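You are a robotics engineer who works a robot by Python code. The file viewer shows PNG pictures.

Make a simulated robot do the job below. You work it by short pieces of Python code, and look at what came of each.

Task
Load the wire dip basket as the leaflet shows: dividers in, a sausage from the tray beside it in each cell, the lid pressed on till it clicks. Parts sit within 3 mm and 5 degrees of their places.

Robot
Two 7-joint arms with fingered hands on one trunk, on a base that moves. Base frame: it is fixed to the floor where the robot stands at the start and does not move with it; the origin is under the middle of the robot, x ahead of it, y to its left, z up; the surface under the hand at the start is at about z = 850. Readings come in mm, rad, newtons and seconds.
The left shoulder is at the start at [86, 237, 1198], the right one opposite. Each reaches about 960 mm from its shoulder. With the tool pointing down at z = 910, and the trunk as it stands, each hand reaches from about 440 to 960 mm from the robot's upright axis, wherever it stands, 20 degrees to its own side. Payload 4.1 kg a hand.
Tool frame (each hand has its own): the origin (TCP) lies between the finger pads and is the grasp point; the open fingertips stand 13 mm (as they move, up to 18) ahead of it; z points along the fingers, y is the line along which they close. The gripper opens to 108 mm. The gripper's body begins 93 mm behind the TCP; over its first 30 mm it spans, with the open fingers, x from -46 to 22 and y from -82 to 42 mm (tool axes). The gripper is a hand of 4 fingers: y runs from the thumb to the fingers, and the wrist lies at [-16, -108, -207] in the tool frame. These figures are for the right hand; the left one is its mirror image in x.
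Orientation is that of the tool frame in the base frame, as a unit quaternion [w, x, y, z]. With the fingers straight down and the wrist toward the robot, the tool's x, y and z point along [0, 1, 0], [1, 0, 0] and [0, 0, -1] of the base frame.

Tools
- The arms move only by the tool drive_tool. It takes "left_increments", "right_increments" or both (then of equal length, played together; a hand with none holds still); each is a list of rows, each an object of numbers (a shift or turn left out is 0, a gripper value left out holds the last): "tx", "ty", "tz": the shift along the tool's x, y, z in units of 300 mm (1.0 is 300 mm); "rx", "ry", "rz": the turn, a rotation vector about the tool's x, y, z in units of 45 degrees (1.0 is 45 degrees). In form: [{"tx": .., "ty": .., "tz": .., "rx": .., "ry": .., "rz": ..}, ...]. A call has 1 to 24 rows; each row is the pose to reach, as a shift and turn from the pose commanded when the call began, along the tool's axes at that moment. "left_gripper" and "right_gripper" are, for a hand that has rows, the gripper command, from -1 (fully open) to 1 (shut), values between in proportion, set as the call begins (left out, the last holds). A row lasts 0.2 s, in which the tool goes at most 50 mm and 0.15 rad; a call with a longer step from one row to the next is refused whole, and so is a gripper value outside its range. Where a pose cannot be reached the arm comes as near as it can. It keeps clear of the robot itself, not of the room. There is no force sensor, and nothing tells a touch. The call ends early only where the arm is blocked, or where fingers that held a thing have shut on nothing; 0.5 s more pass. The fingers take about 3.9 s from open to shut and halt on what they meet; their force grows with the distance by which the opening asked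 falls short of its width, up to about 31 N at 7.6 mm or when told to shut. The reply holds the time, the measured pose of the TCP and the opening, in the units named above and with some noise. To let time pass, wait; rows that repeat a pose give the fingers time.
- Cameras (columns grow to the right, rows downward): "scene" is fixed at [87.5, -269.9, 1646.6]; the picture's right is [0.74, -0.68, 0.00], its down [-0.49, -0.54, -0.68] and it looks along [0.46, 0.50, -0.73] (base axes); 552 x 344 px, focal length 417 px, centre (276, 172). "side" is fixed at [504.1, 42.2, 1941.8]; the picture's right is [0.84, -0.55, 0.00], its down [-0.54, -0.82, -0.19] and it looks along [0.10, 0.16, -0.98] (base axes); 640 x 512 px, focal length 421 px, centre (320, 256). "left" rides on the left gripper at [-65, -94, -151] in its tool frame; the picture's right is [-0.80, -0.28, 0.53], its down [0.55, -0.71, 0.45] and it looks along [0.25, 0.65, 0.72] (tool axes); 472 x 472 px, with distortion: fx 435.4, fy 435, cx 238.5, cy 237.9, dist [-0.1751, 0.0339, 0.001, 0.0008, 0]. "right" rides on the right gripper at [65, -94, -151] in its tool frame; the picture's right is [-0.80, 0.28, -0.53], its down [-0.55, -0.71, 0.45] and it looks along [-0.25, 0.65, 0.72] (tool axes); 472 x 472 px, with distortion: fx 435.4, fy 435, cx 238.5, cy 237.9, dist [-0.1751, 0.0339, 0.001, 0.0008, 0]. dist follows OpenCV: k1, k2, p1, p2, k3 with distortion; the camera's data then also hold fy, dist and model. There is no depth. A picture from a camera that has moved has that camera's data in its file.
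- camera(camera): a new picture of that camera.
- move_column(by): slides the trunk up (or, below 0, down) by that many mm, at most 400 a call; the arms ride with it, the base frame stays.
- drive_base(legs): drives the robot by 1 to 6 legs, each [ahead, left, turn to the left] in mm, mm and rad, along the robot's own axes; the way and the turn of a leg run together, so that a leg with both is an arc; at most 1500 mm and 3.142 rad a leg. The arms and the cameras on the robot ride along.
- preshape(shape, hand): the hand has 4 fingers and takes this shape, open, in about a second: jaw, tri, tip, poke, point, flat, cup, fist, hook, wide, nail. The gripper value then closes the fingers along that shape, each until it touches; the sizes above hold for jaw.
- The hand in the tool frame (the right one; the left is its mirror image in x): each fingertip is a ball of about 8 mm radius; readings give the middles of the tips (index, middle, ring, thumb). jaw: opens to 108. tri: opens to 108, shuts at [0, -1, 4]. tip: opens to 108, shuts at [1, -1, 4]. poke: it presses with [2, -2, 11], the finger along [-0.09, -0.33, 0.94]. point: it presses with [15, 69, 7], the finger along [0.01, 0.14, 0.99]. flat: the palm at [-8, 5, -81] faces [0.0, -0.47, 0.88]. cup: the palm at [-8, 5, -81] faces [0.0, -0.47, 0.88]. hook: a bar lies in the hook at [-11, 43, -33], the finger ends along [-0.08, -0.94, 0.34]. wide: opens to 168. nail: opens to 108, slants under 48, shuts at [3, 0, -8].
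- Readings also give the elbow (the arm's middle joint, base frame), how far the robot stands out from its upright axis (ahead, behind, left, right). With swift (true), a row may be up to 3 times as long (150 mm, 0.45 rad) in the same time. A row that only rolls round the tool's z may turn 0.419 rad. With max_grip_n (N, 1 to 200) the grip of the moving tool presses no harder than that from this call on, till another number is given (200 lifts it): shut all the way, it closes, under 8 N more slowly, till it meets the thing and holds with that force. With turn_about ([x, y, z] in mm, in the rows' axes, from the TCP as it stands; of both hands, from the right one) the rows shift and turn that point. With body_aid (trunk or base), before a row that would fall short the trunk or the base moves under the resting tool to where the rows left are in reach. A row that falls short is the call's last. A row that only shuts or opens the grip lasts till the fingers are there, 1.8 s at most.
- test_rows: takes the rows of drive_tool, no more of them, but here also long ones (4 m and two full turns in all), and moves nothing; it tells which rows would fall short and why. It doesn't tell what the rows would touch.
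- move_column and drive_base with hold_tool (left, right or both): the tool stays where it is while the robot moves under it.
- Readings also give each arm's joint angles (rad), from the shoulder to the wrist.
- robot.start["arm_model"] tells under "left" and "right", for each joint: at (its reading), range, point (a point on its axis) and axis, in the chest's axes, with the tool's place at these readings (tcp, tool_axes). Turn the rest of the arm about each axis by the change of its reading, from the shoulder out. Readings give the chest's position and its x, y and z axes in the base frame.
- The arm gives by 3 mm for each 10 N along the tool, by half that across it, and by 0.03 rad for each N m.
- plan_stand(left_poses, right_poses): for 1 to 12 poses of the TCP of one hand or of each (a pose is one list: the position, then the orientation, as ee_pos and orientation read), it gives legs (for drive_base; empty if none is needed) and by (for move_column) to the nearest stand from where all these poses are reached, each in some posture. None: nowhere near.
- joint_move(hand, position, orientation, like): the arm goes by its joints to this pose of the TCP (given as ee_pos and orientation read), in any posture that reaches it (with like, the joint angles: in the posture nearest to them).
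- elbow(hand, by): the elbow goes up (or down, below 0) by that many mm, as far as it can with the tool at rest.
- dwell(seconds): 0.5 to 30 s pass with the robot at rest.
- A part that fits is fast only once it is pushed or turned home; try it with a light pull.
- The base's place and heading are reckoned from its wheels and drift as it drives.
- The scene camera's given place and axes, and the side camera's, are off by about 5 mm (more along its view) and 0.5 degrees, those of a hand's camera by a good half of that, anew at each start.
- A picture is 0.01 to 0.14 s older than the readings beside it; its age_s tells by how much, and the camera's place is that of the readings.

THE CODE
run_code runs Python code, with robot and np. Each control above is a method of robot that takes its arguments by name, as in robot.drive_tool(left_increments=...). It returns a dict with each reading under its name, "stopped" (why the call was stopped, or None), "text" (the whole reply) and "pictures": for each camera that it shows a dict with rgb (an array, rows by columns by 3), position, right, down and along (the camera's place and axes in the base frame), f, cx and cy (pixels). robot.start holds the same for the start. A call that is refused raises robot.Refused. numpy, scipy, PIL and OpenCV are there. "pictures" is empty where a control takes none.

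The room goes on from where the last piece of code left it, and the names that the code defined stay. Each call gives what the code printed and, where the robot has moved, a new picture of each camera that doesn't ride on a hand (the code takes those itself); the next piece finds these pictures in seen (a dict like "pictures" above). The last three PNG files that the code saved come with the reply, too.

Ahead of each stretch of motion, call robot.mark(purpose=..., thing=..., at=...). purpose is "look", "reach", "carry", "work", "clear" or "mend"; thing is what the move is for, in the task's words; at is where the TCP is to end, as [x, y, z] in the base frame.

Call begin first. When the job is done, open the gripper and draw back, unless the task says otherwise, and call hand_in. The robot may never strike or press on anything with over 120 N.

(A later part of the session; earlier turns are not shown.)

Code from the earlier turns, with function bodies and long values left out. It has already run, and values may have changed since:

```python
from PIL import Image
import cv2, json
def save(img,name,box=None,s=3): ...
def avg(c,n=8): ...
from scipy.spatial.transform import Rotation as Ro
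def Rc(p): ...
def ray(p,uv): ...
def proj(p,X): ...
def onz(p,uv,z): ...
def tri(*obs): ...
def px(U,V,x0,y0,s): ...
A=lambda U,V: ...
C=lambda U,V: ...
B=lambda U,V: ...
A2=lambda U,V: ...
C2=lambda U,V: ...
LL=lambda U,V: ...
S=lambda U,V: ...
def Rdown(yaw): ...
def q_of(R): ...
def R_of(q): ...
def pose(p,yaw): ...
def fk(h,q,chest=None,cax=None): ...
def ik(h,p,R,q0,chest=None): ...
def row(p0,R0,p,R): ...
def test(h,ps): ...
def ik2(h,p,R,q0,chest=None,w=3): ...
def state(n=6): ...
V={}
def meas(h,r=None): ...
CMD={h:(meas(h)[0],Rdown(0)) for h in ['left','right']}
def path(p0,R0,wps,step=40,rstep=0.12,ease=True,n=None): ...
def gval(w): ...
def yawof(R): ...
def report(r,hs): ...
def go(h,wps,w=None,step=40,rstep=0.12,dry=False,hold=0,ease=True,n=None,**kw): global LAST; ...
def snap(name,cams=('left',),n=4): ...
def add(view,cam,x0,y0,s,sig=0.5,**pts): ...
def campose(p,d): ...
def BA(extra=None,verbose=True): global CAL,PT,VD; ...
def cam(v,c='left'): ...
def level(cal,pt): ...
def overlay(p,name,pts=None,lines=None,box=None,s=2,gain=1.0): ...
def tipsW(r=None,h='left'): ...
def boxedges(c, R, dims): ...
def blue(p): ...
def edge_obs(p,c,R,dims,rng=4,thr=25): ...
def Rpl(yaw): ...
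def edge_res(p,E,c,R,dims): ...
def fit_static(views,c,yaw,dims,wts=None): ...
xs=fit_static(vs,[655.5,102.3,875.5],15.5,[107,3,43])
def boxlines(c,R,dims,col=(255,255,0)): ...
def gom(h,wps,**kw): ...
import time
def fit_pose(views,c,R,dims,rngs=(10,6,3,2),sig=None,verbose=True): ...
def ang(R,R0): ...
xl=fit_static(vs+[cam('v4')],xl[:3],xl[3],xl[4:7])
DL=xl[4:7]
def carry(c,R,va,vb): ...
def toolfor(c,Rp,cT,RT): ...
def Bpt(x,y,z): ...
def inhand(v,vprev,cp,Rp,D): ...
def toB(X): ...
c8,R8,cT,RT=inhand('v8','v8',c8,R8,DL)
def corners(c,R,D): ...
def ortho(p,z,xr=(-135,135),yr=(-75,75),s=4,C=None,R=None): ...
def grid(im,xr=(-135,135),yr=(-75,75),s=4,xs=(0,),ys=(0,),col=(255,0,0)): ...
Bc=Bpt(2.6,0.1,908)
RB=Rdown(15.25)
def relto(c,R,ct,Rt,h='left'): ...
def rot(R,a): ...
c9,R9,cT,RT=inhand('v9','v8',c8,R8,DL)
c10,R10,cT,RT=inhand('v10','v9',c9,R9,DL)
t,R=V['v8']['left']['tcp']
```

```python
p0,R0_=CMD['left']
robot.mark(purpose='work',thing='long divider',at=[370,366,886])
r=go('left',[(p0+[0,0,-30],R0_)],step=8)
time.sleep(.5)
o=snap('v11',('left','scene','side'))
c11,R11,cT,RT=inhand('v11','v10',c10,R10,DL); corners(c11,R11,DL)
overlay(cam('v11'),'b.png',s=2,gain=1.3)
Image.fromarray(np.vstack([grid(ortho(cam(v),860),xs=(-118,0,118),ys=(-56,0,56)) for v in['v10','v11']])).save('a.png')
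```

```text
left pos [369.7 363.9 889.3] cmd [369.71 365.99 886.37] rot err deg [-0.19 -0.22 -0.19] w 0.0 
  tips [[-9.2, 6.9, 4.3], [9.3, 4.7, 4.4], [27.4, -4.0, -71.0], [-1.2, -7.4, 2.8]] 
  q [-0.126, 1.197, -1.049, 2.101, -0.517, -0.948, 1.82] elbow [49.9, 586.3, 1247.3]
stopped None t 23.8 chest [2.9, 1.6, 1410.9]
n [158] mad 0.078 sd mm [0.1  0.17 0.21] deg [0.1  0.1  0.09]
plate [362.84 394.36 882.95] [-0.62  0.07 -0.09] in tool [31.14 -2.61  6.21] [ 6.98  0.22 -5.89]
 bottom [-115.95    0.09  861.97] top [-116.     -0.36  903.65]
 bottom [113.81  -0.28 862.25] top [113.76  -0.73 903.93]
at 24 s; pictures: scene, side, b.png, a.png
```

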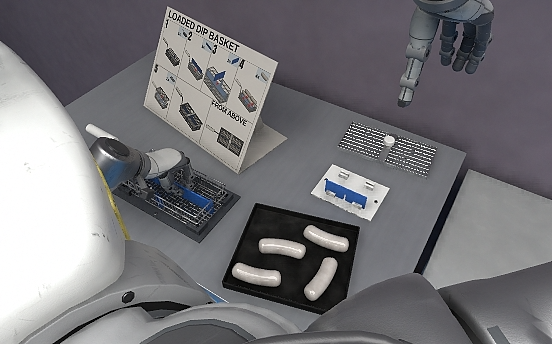

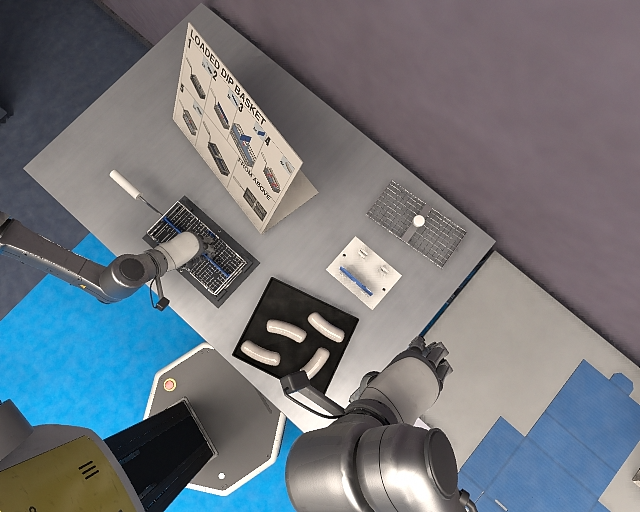

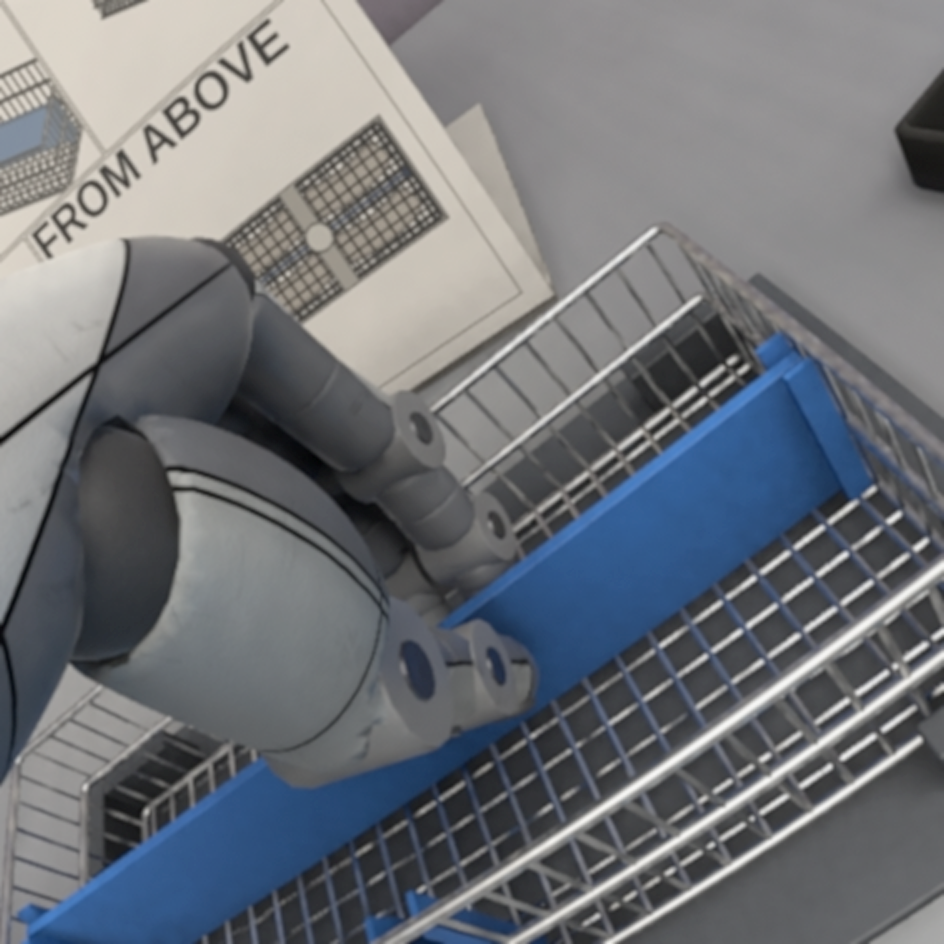

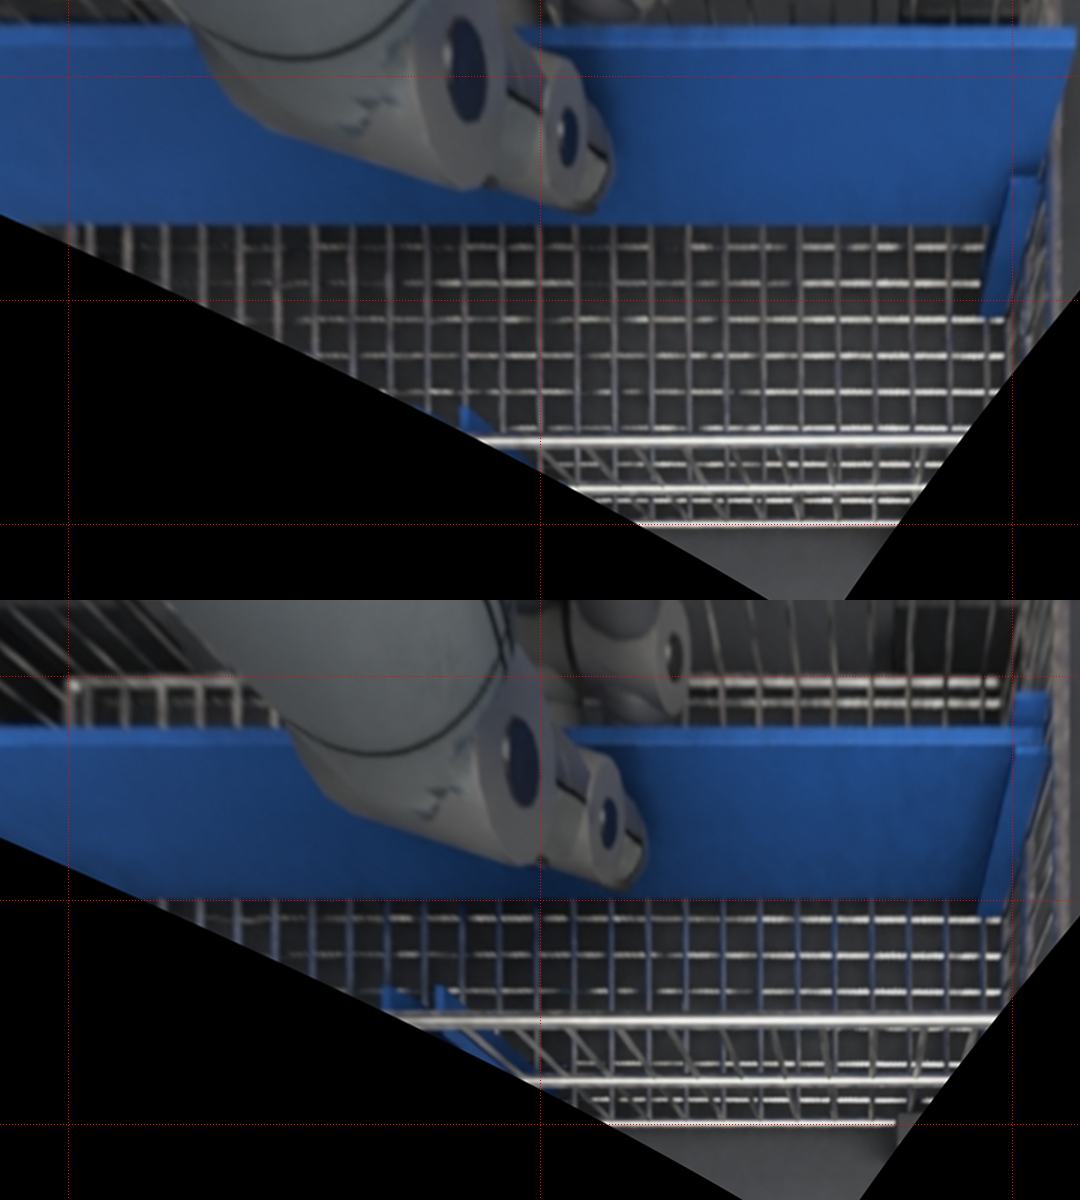

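```python
p0,R0_=CMD['left']
r=go('left',[(p0+RB[:,0]*1.5+[0,0,1],R0_),(p0+RB[:,0]*2+[0,0,-2],R0_)],n=3,ease=False)
time.sleep(.5)
o=snap('v12',('left','scene','side'))
c12,R12,cT,RT=inhand('v12','v11',c11,R11,DL); corners(c12,R12,DL)
Image.fromarray(np.vstack([grid(ortho(cam(v),860),xs=(-118,0,118),ys=(-56,0,56)) for v in['v11','v12']])).save('a.png')
Image.fromarray(np.vstack([grid(ortho(cam(v),904),xs=(-118,0,118),ys=(-56,0,56)) for v in['v11','v12']])).save('b.png')
```

```text
left pos [368.6 365.4 889.9] cmd [369.18 367.92 884.37] rot err deg [-0.34 -0.39 -0.21] w 0.0 
  tips [[-9.2, 6.9, 4.3], [10.7, 4.7, 3.9], [27.4, -4.0, -71.0], [-1.2, -7.4, 2.8]] 
  q [-0.117, 1.208, -1.063, 2.1, -0.527, -0.946, 1.84] elbow [52.5, 587.5, 1250.5]
stopped None t 24.9 chest [2.9, 1.2, 1410.4]
n [159] mad 0.078 sd mm [0.1  0.17 0.21] deg [0.1  0.1  0.09]
plate [361.45 393.15 883.37] [-0.7   0.02 -0.06] in tool [28.54 -3.37  6.17] [ 7.04  0.36 -5.87]
 bottom [-116.77   -1.6   862.49] top [-116.79   -2.11  904.18]
 bottom [112.99  -1.85 862.57] top [112.98  -2.36 904.25]
at 25 s; pictures: scene, side, a.png, b.png
```

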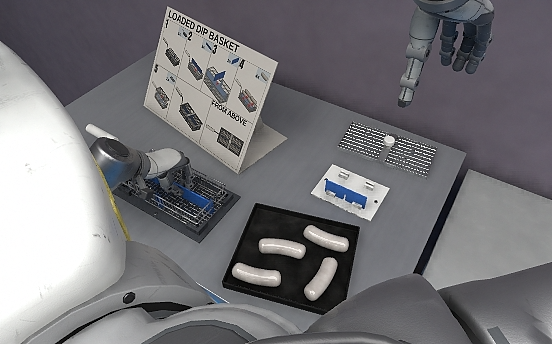

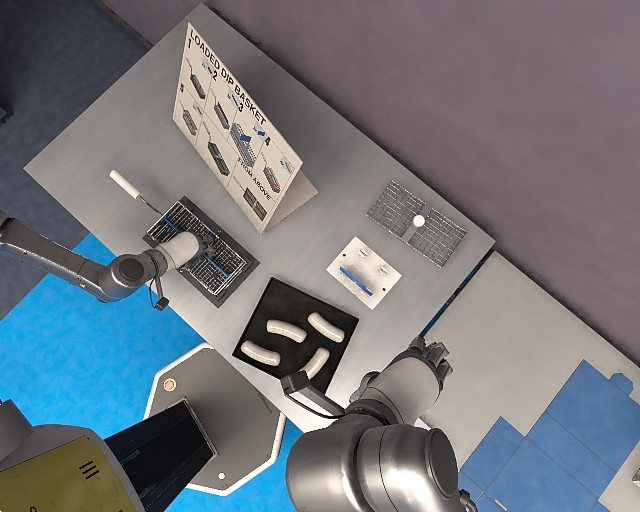

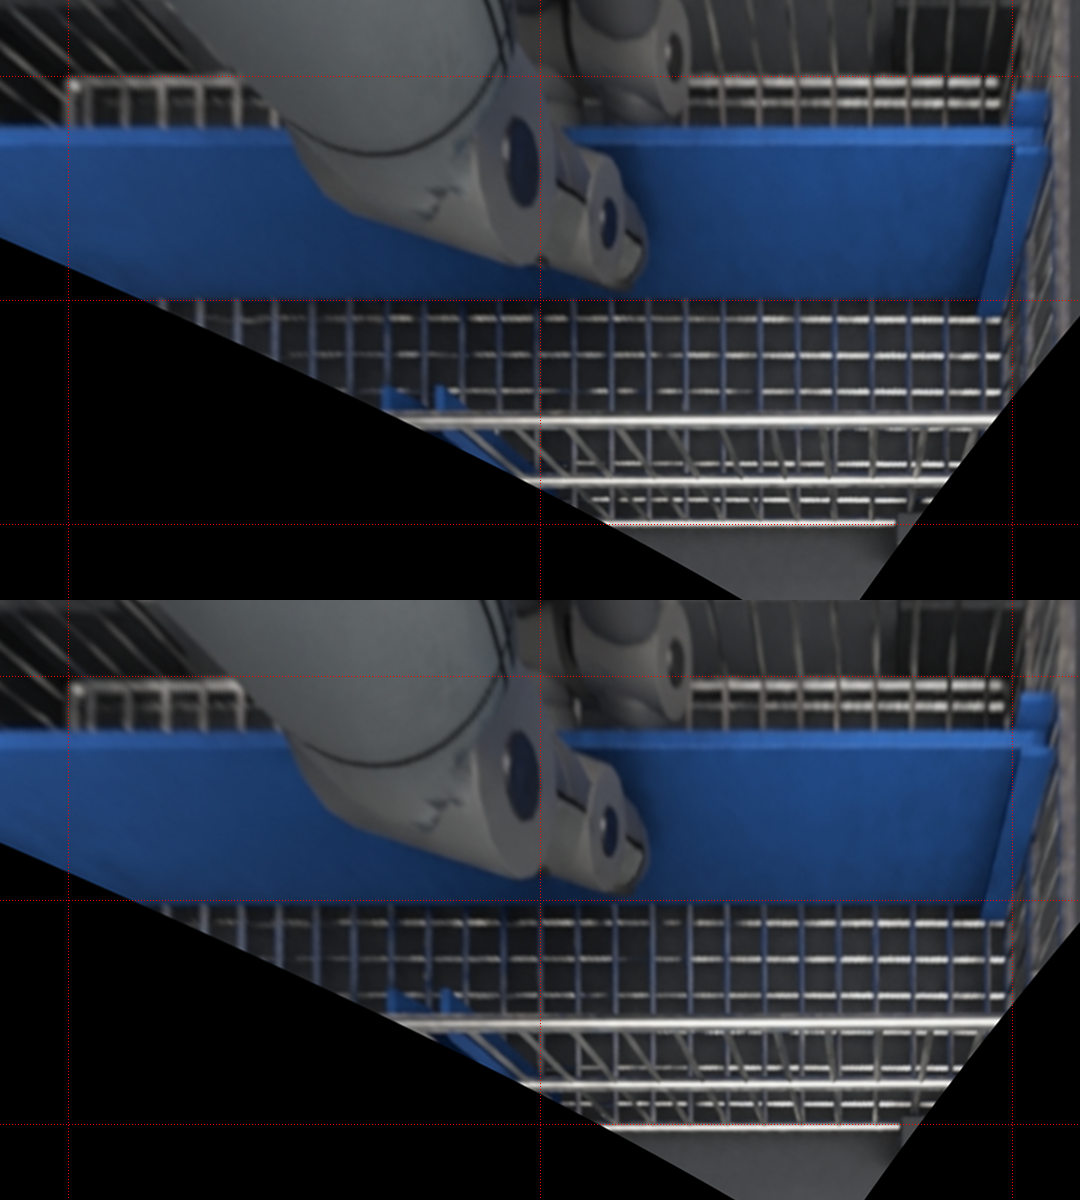

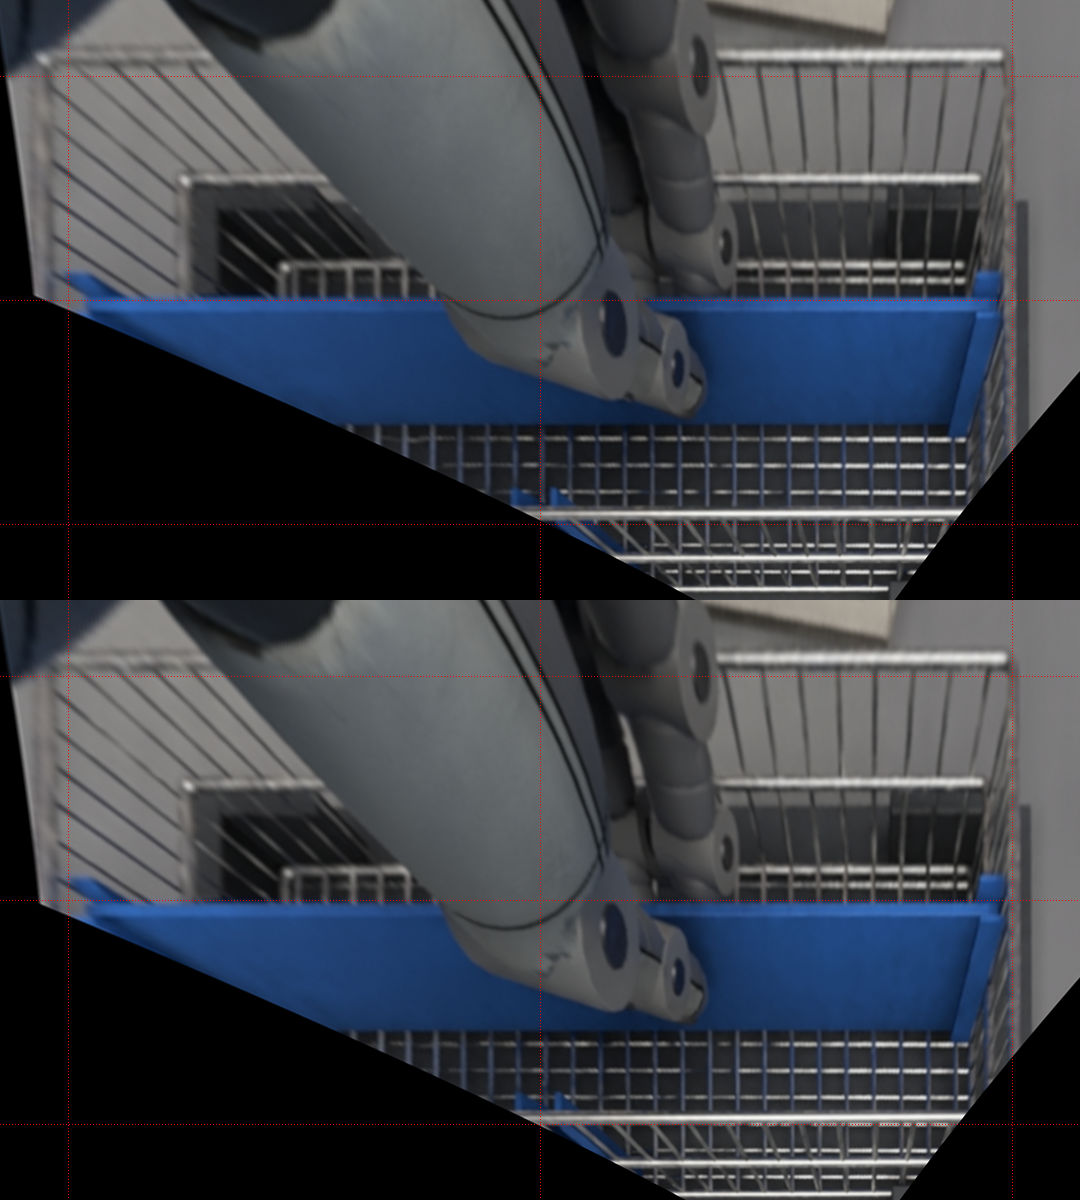

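```python
p0,R0_=CMD['left']
robot.mark(purpose='clear',thing='long divider',at=[370,366,960])
r=go('left',[(p0-RB[:,0]*0.7+[0,0,5.5],R0_)],n=1,ease=False)
r=go('left',[],w=24)
time.sleep(.5)
o=snap('v13',('left',))
c13,R13=fit_pose([cam('v13')],c12,R12,DL); corners(c13,R13,DL)
Image.fromarray(np.vstack([grid(ortho(cam('v13'),z),xs=(-118,0,118),ys=(-56,0,56)) for z in[860,903]])).save('a.png')
def face(p,c,R,xr,zr,s=8,y=0):
    xs_=xr[1]-(np.arange(int((xr[1]-xr[0])*s))+.5)/s; zs_=zr[0]+(np.arange(int((zr[1]-zr[0])*s))+.5)/s
    X,Z=np.meshgrid(xs_,zs_); W=np.stack([X,0*X+y,Z],-1)@R.T+c
    u=(proj(p,W)-.5).astype(np.float32); return cv2.remap(p['rgb'],u[...,0],u[...,1],cv2.INTER_CUBIC)
Image.fromarray(np.hstack([face(cam('v2'),xl[:3],Rpl(xl[3]),(-25,25),(-30,30),10,-1.5),face(cam('v7'),xs[:3],Rpl(xs[3]),(-25,25),(-30,30),10,-1.5)])).save('b.png')
```

```text
left pos [369.  366.5 891.8] cmd [369.37 367.24 889.87] rot err deg [-0.28 -0.14 -0.2 ] w 0.0 
  tips [[-9.2, 6.9, 4.3], [10.7, 4.7, 3.9], [27.4, -4.0, -71.0], [-1.2, -7.4, 2.8]] 
  q [-0.119, 1.211, -1.061, 2.108, -0.52, -0.951, 1.834] elbow [53.8, 588.3, 1248.0]
stopped None t 25.7 chest [4.8, 1.5, 1410.5]
left pos [368.8 366.7 891.9] cmd [369.37 367.24 889.87] rot err deg [-0.11 -0.12 -0.28] w 22.8 
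  tips [[-10.4, 20.4, 3.7], [9.8, 20.3, 3.8], [26.3, -7.0, -59.6], [1.4, -19.9, 2.3]] 
  q [-0.119, 1.211, -1.061, 2.108, -0.52, -0.951, 1.834] elbow [53.8, 588.3, 1248.0]
stopped None t 27.3 chest [4.6, 1.7, 1410.5]
n [133] mad 0.075 sd mm [0.11 0.18 0.21] deg [0.11 0.11 0.1 ]
 bottom [-116.89   -1.61  862.7 ] top [-116.96   -1.55  904.38]
 bottom [112.87  -1.54 863.04] top [112.81  -1.48 904.72]
at 27 s; pictures: scene, side, a.png, b.png
```

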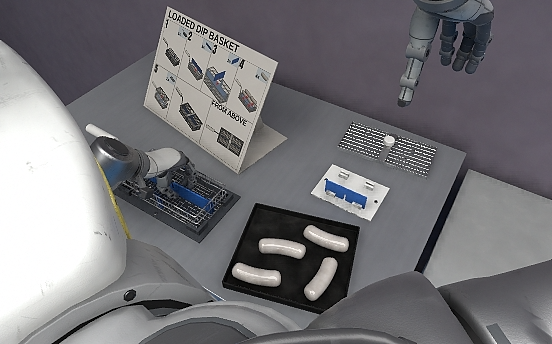

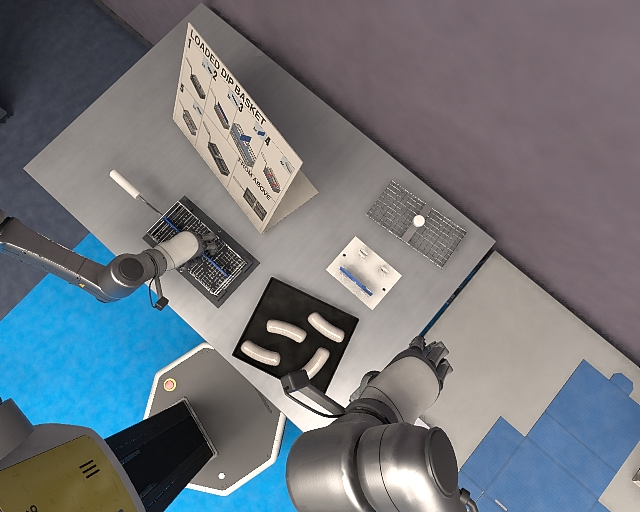

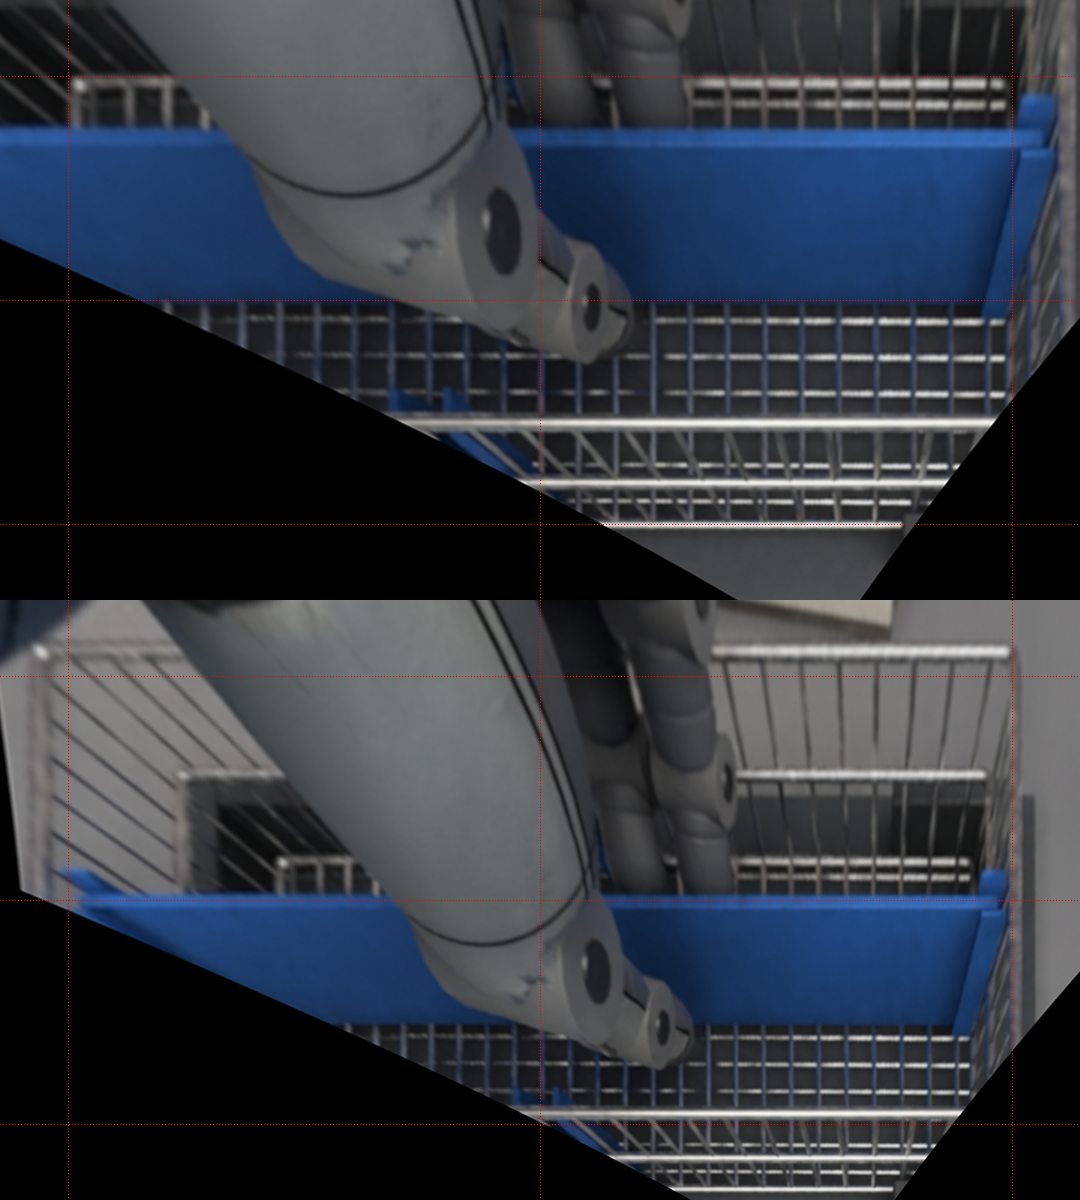

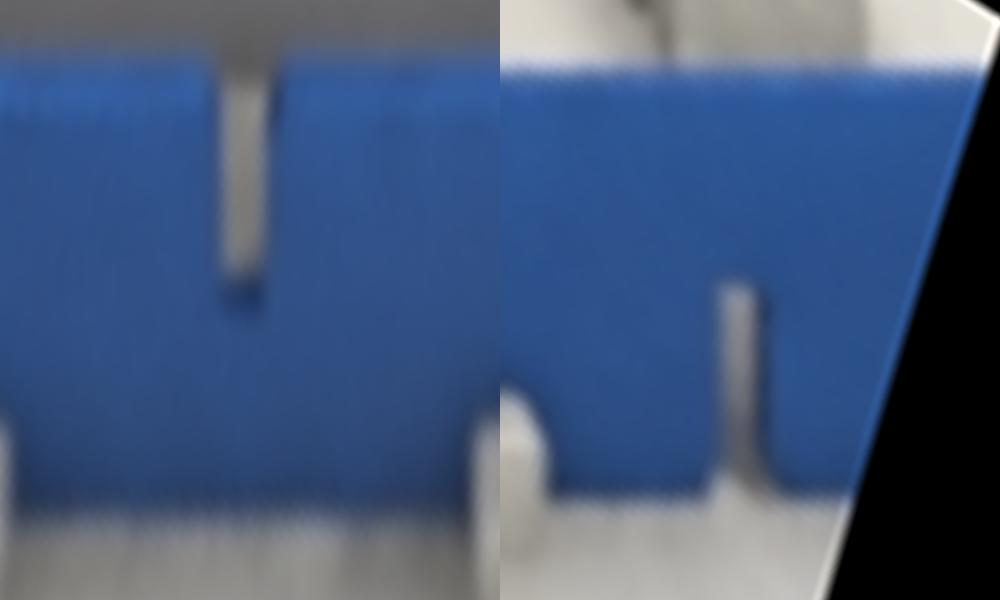

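```python
vs=[cam('v2'),cam('v3'),cam('v7'),cam('v0','right'),cam('v1','right'),cam('v7','scene'),cam('v7','side')]
xs=fit_static(vs,xs[:3],15.25,[105.7,3,41.5])
RT0=rot(np.eye(3),[7,0,-1])
Rs=Rpl(15.25)@RT0.T
ps=xs[:3]+Rpl(15.25)@np.array([-25.5,0.3,0]); ps[2]=887.5
robot.mark(purpose='reach',thing='short divider',at=ps.round().tolist())
p0,R0_=CMD['left']
wp=[(p0+[0,0,35],R0_),(p0+[8,-30,65],R0_),([450,215,960],Rs),([630,90,950],Rs),(ps+[0,0,35],Rs),(ps,Rs)]
go('left',wp,dry=True,step=35)
r=go('left',wp,step=35,w=26)
time.sleep(.5)
o=snap('v14',('left',))
DS=np.array([xs[4],DL[1],DL[2]])
c,R=fit_pose([cam('v14')],xs[:3],Rpl(15.25),DS); pm,Rm=meas('left'); print(c,ang(R,RB),Rm.T@(c-pm))
overlay(cam('v14'),'a.png',tipsW(),lines=boxlines(xs[:3],Rpl(xs[3]),xs[4:7]))
```

```text
fit [656.67 102.68 877.54  15.36 105.66   2.67  41.08] shifts [-0.12  1.03 -0.26 -0.12  0.3  -0.01  0.23  0.17  0.36  0.29 -0.08  0.03  0.02 -0.24] n [90, 19, 60, 42, 33, 117, 118] mad 0.10346689319444677
17 every row is in reach
left fingertips at the last pose, as now bent (base frame): [[685.0, 73.0, 887.0], [680.0, 92.0, 887.0], [642.0, 100.0, 948.0], [644.0, 74.0, 883.0]]
left pos [662.8  77.1 887.8] cmd [663.67  78.16 887.5 ] rot err deg [ 0.05 -0.03 -0.01] w 24.9 
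  tips [[-10.5, 21.2, 3.6], [9.4, 20.8, 3.4], [26.8, -7.4, -59.5], [0.7, -20.9, 2.6]] 
  q [0.627, 0.365, -1.148, 1.429, -0.065, -1.279, 1.548] elbow [318.3, 326.3, 1123.6]
stopped None t 31.7 chest [5.8, -0.4, 1411.4]
n [49] mad 0.05 sd mm [0.08 0.15 0.21] deg [0.19 0.13 0.12]
[655.4  102.16 879.01] [-0.36  0.1  -0.24] [26.09 -2.08  8.64]
at 32 s; pictures: scene, side, a.png
```

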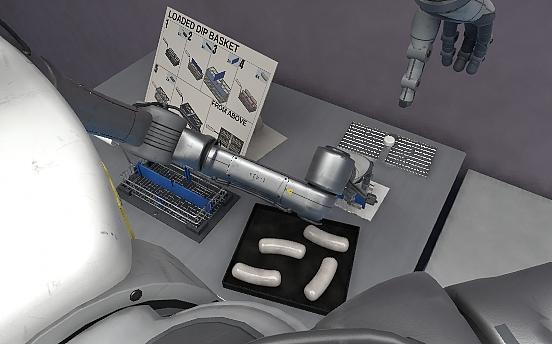

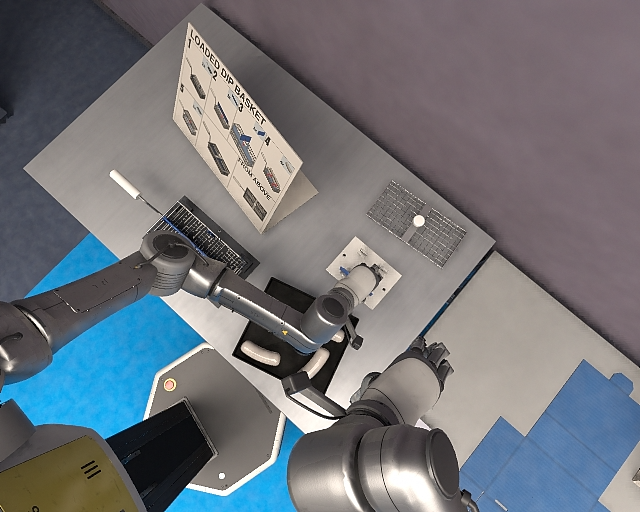

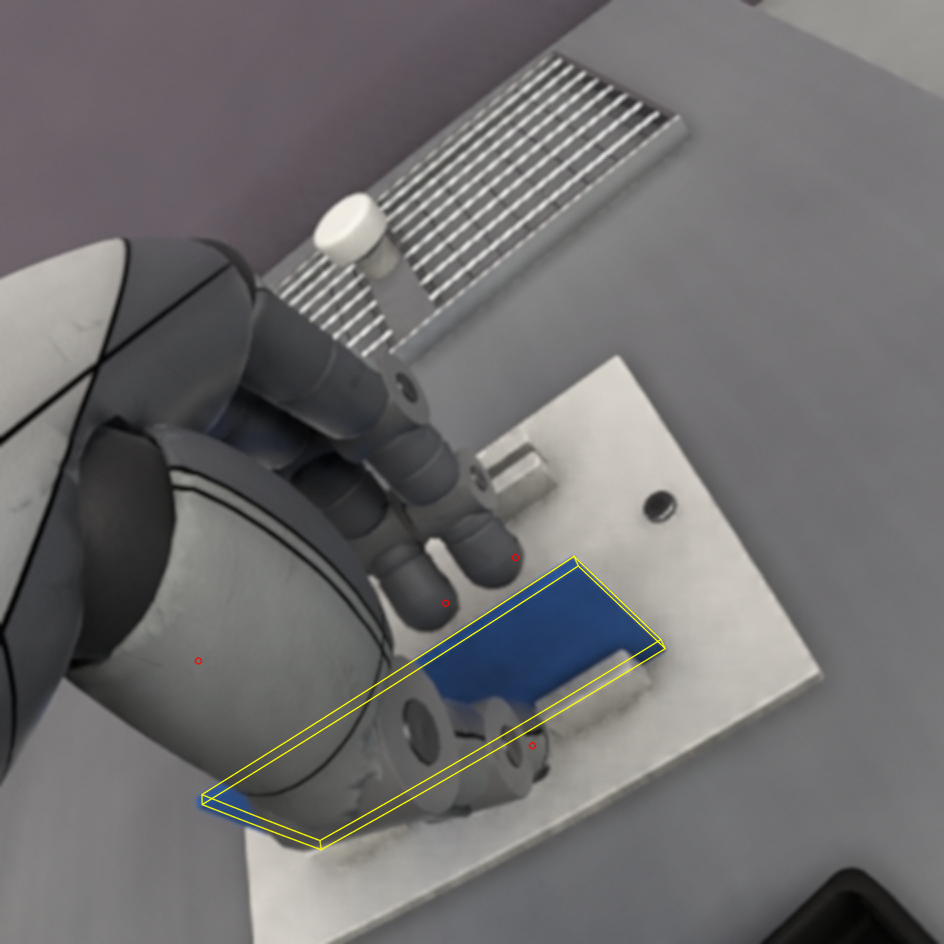

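```python
r=go('left',[],w=0,max_grip_n=20)
o=snap('v15',('left',))
c15,R15,cT,RT=inhand('v15','v14',c,R,DS)
overlay(cam('v15'),'a.png',tipsW(),lines=boxlines(c15,R15,DS))
RS=Rdown(15.25-90)
p0,R0_=CMD['left']
pe,Re=toolfor(Bpt(0,0,950),RS,cT,RT)
wp=[(p0+[0,0,25],R0_),(p0+[-25,5,62],R0_),([480,170,965],Rdown(-25)@RT.T),(pe+[15,-55,6],Rdown(-70)@RT.T),(pe,Re)]
go('left',wp+[toolfor(Bpt(0,0,883),RS,cT,RT)],dry=True,rstep=.135);print(pe)
```

```text
left pos [662.3  77.2 887.6] cmd [663.67  78.16 887.5 ] rot err deg [ 0.05 -0.03 -0.01] w 0.1 
  tips [[-10.2, 6.8, 3.8], [7.6, 7.1, 4.1], [26.9, -7.1, -64.9], [-1.2, -7.3, 3.4]] 
  q [0.625, 0.365, -1.148, 1.429, -0.063, -1.279, 1.546] elbow [318.3, 326.3, 1123.6]
stopped None t 33.6 chest [5.4, -0.4, 1411.4]
n [71] mad 0.128 sd mm [0.08 0.18 0.19] deg [0.12 0.12 0.13]
plate [657.61 102.19 878.72] [ 5.67  0.07 -0.41] in tool [25.36  0.5   9.06] [12.71  0.01 -1.42]
19 every row is in reach
left fingertips at the last pose, as now bent (base frame): [[329.0, 381.0, 891.0], [345.0, 386.0, 891.0], [358.0, 418.0, 955.0], [334.0, 397.0, 889.0]]
[337.62 391.83 958.66]
at 34 s; pictures: scene, side, a.png
```

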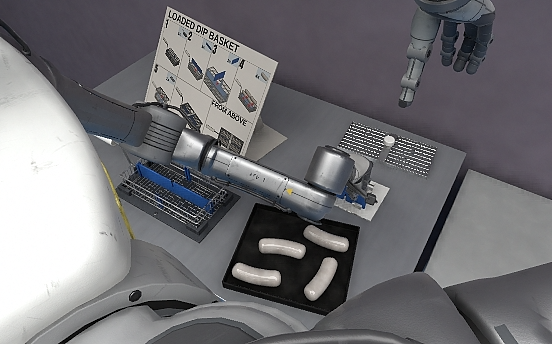

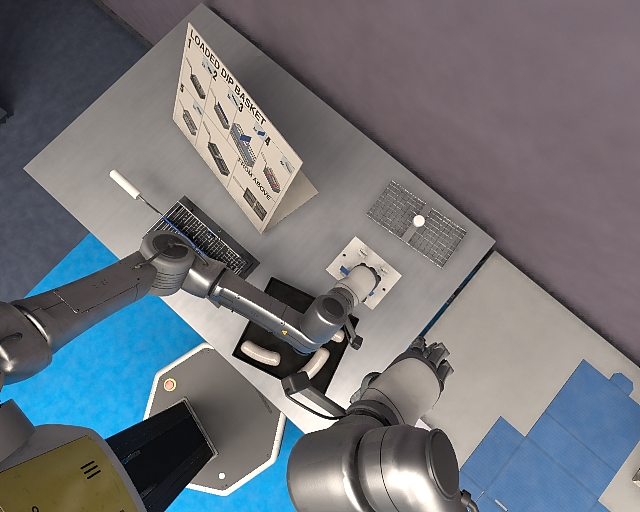

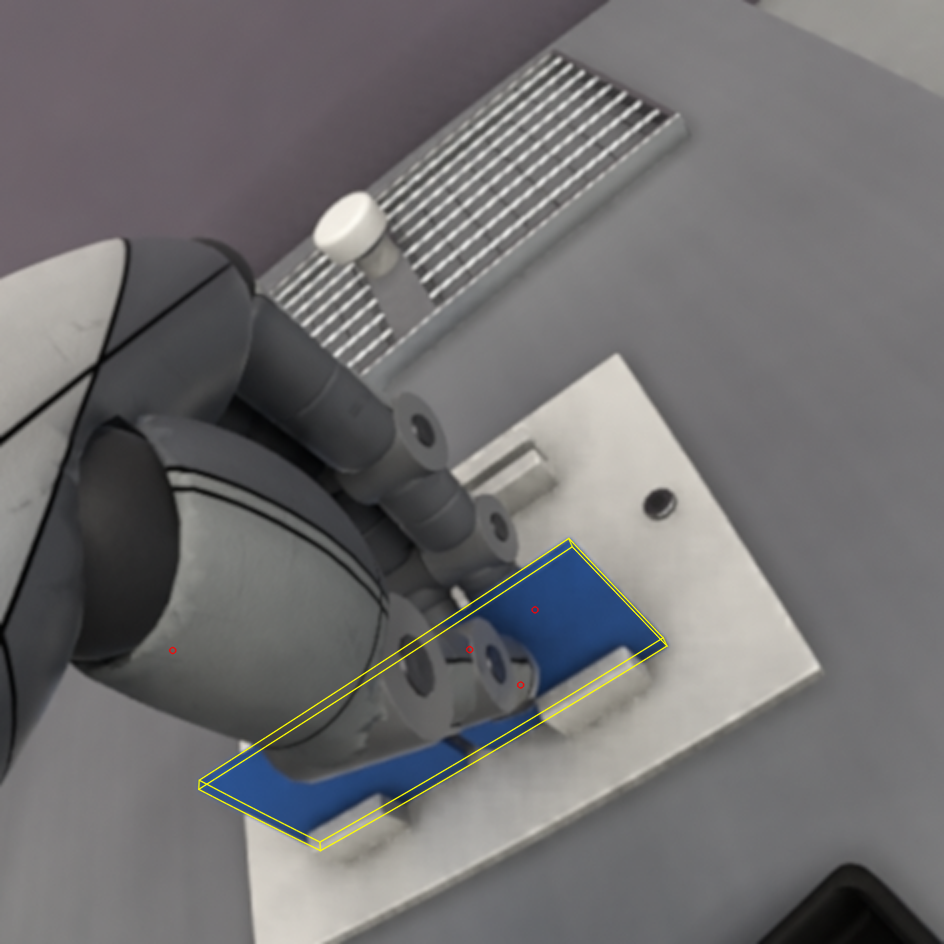

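```python
RT1=rot(np.eye(3),[9.5,0,-2])
pe,Re=toolfor(Bpt(0,0,950),RS,cT,RT1)
robot.mark(purpose='carry',thing='short divider',at=[338,391,890])
wp=[(p0+[0,0,25],R0_),(p0+[-25,5,62],R0_),([480,170,965],Rdown(-25)@RT1.T),(pe+[15,-55,6],Rdown(-70)@RT1.T),(pe,Re)]
r=go('left',wp,rstep=.125)
time.sleep(1)
o=snap('v16',('left','scene','side'))
c16,R16,cT,RT=inhand('v16','v15',c15,R15,DS); corners(c16,R16,DS)
overlay(cam('v16'),'a.png',lines=boxlines(c16,R16,DS),s=2.5,gain=1.3)
Image.fromarray(np.vstack([grid(ortho(cam('v16'),z),xs=(-118,0,118),ys=(-55.5,0,55.5)) for z in[860,904]])).save('b.png')
```

```text
left pos [335.2 389.5 958.8] cmd [337.7  391.61 958.78] rot err deg [-0.13  0.21 -0.01] w 0.1 
  tips [[-10.2, 6.8, 3.8], [7.8, 6.1, 3.8], [26.7, -4.2, -71.0], [-1.2, -7.3, 3.4]] 
  q [0.407, 1.623, -1.515, 1.918, -0.136, 0.483, 0.681] elbow [128.7, 619.5, 1412.0]
stopped None t 38.5 chest [4.5, 1.3, 1411.1]
n [86] mad 0.127 sd mm [0.07 0.15 0.2 ] deg [0.1  0.12 0.1 ]
plate [361.59 395.04 948.17] [-0.88 -2.46 89.59] in tool [26.97 -1.12 10.56] [ 7.42 -0.69 -2.47]
 bottom [ -1.24 -54.53 928.28] top [  0.32 -53.8  969.93]
 bottom [ -0.54  51.11 926.41] top [  1.02  51.83 968.06]
at 38 s; pictures: scene, side, a.png, b.png
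```

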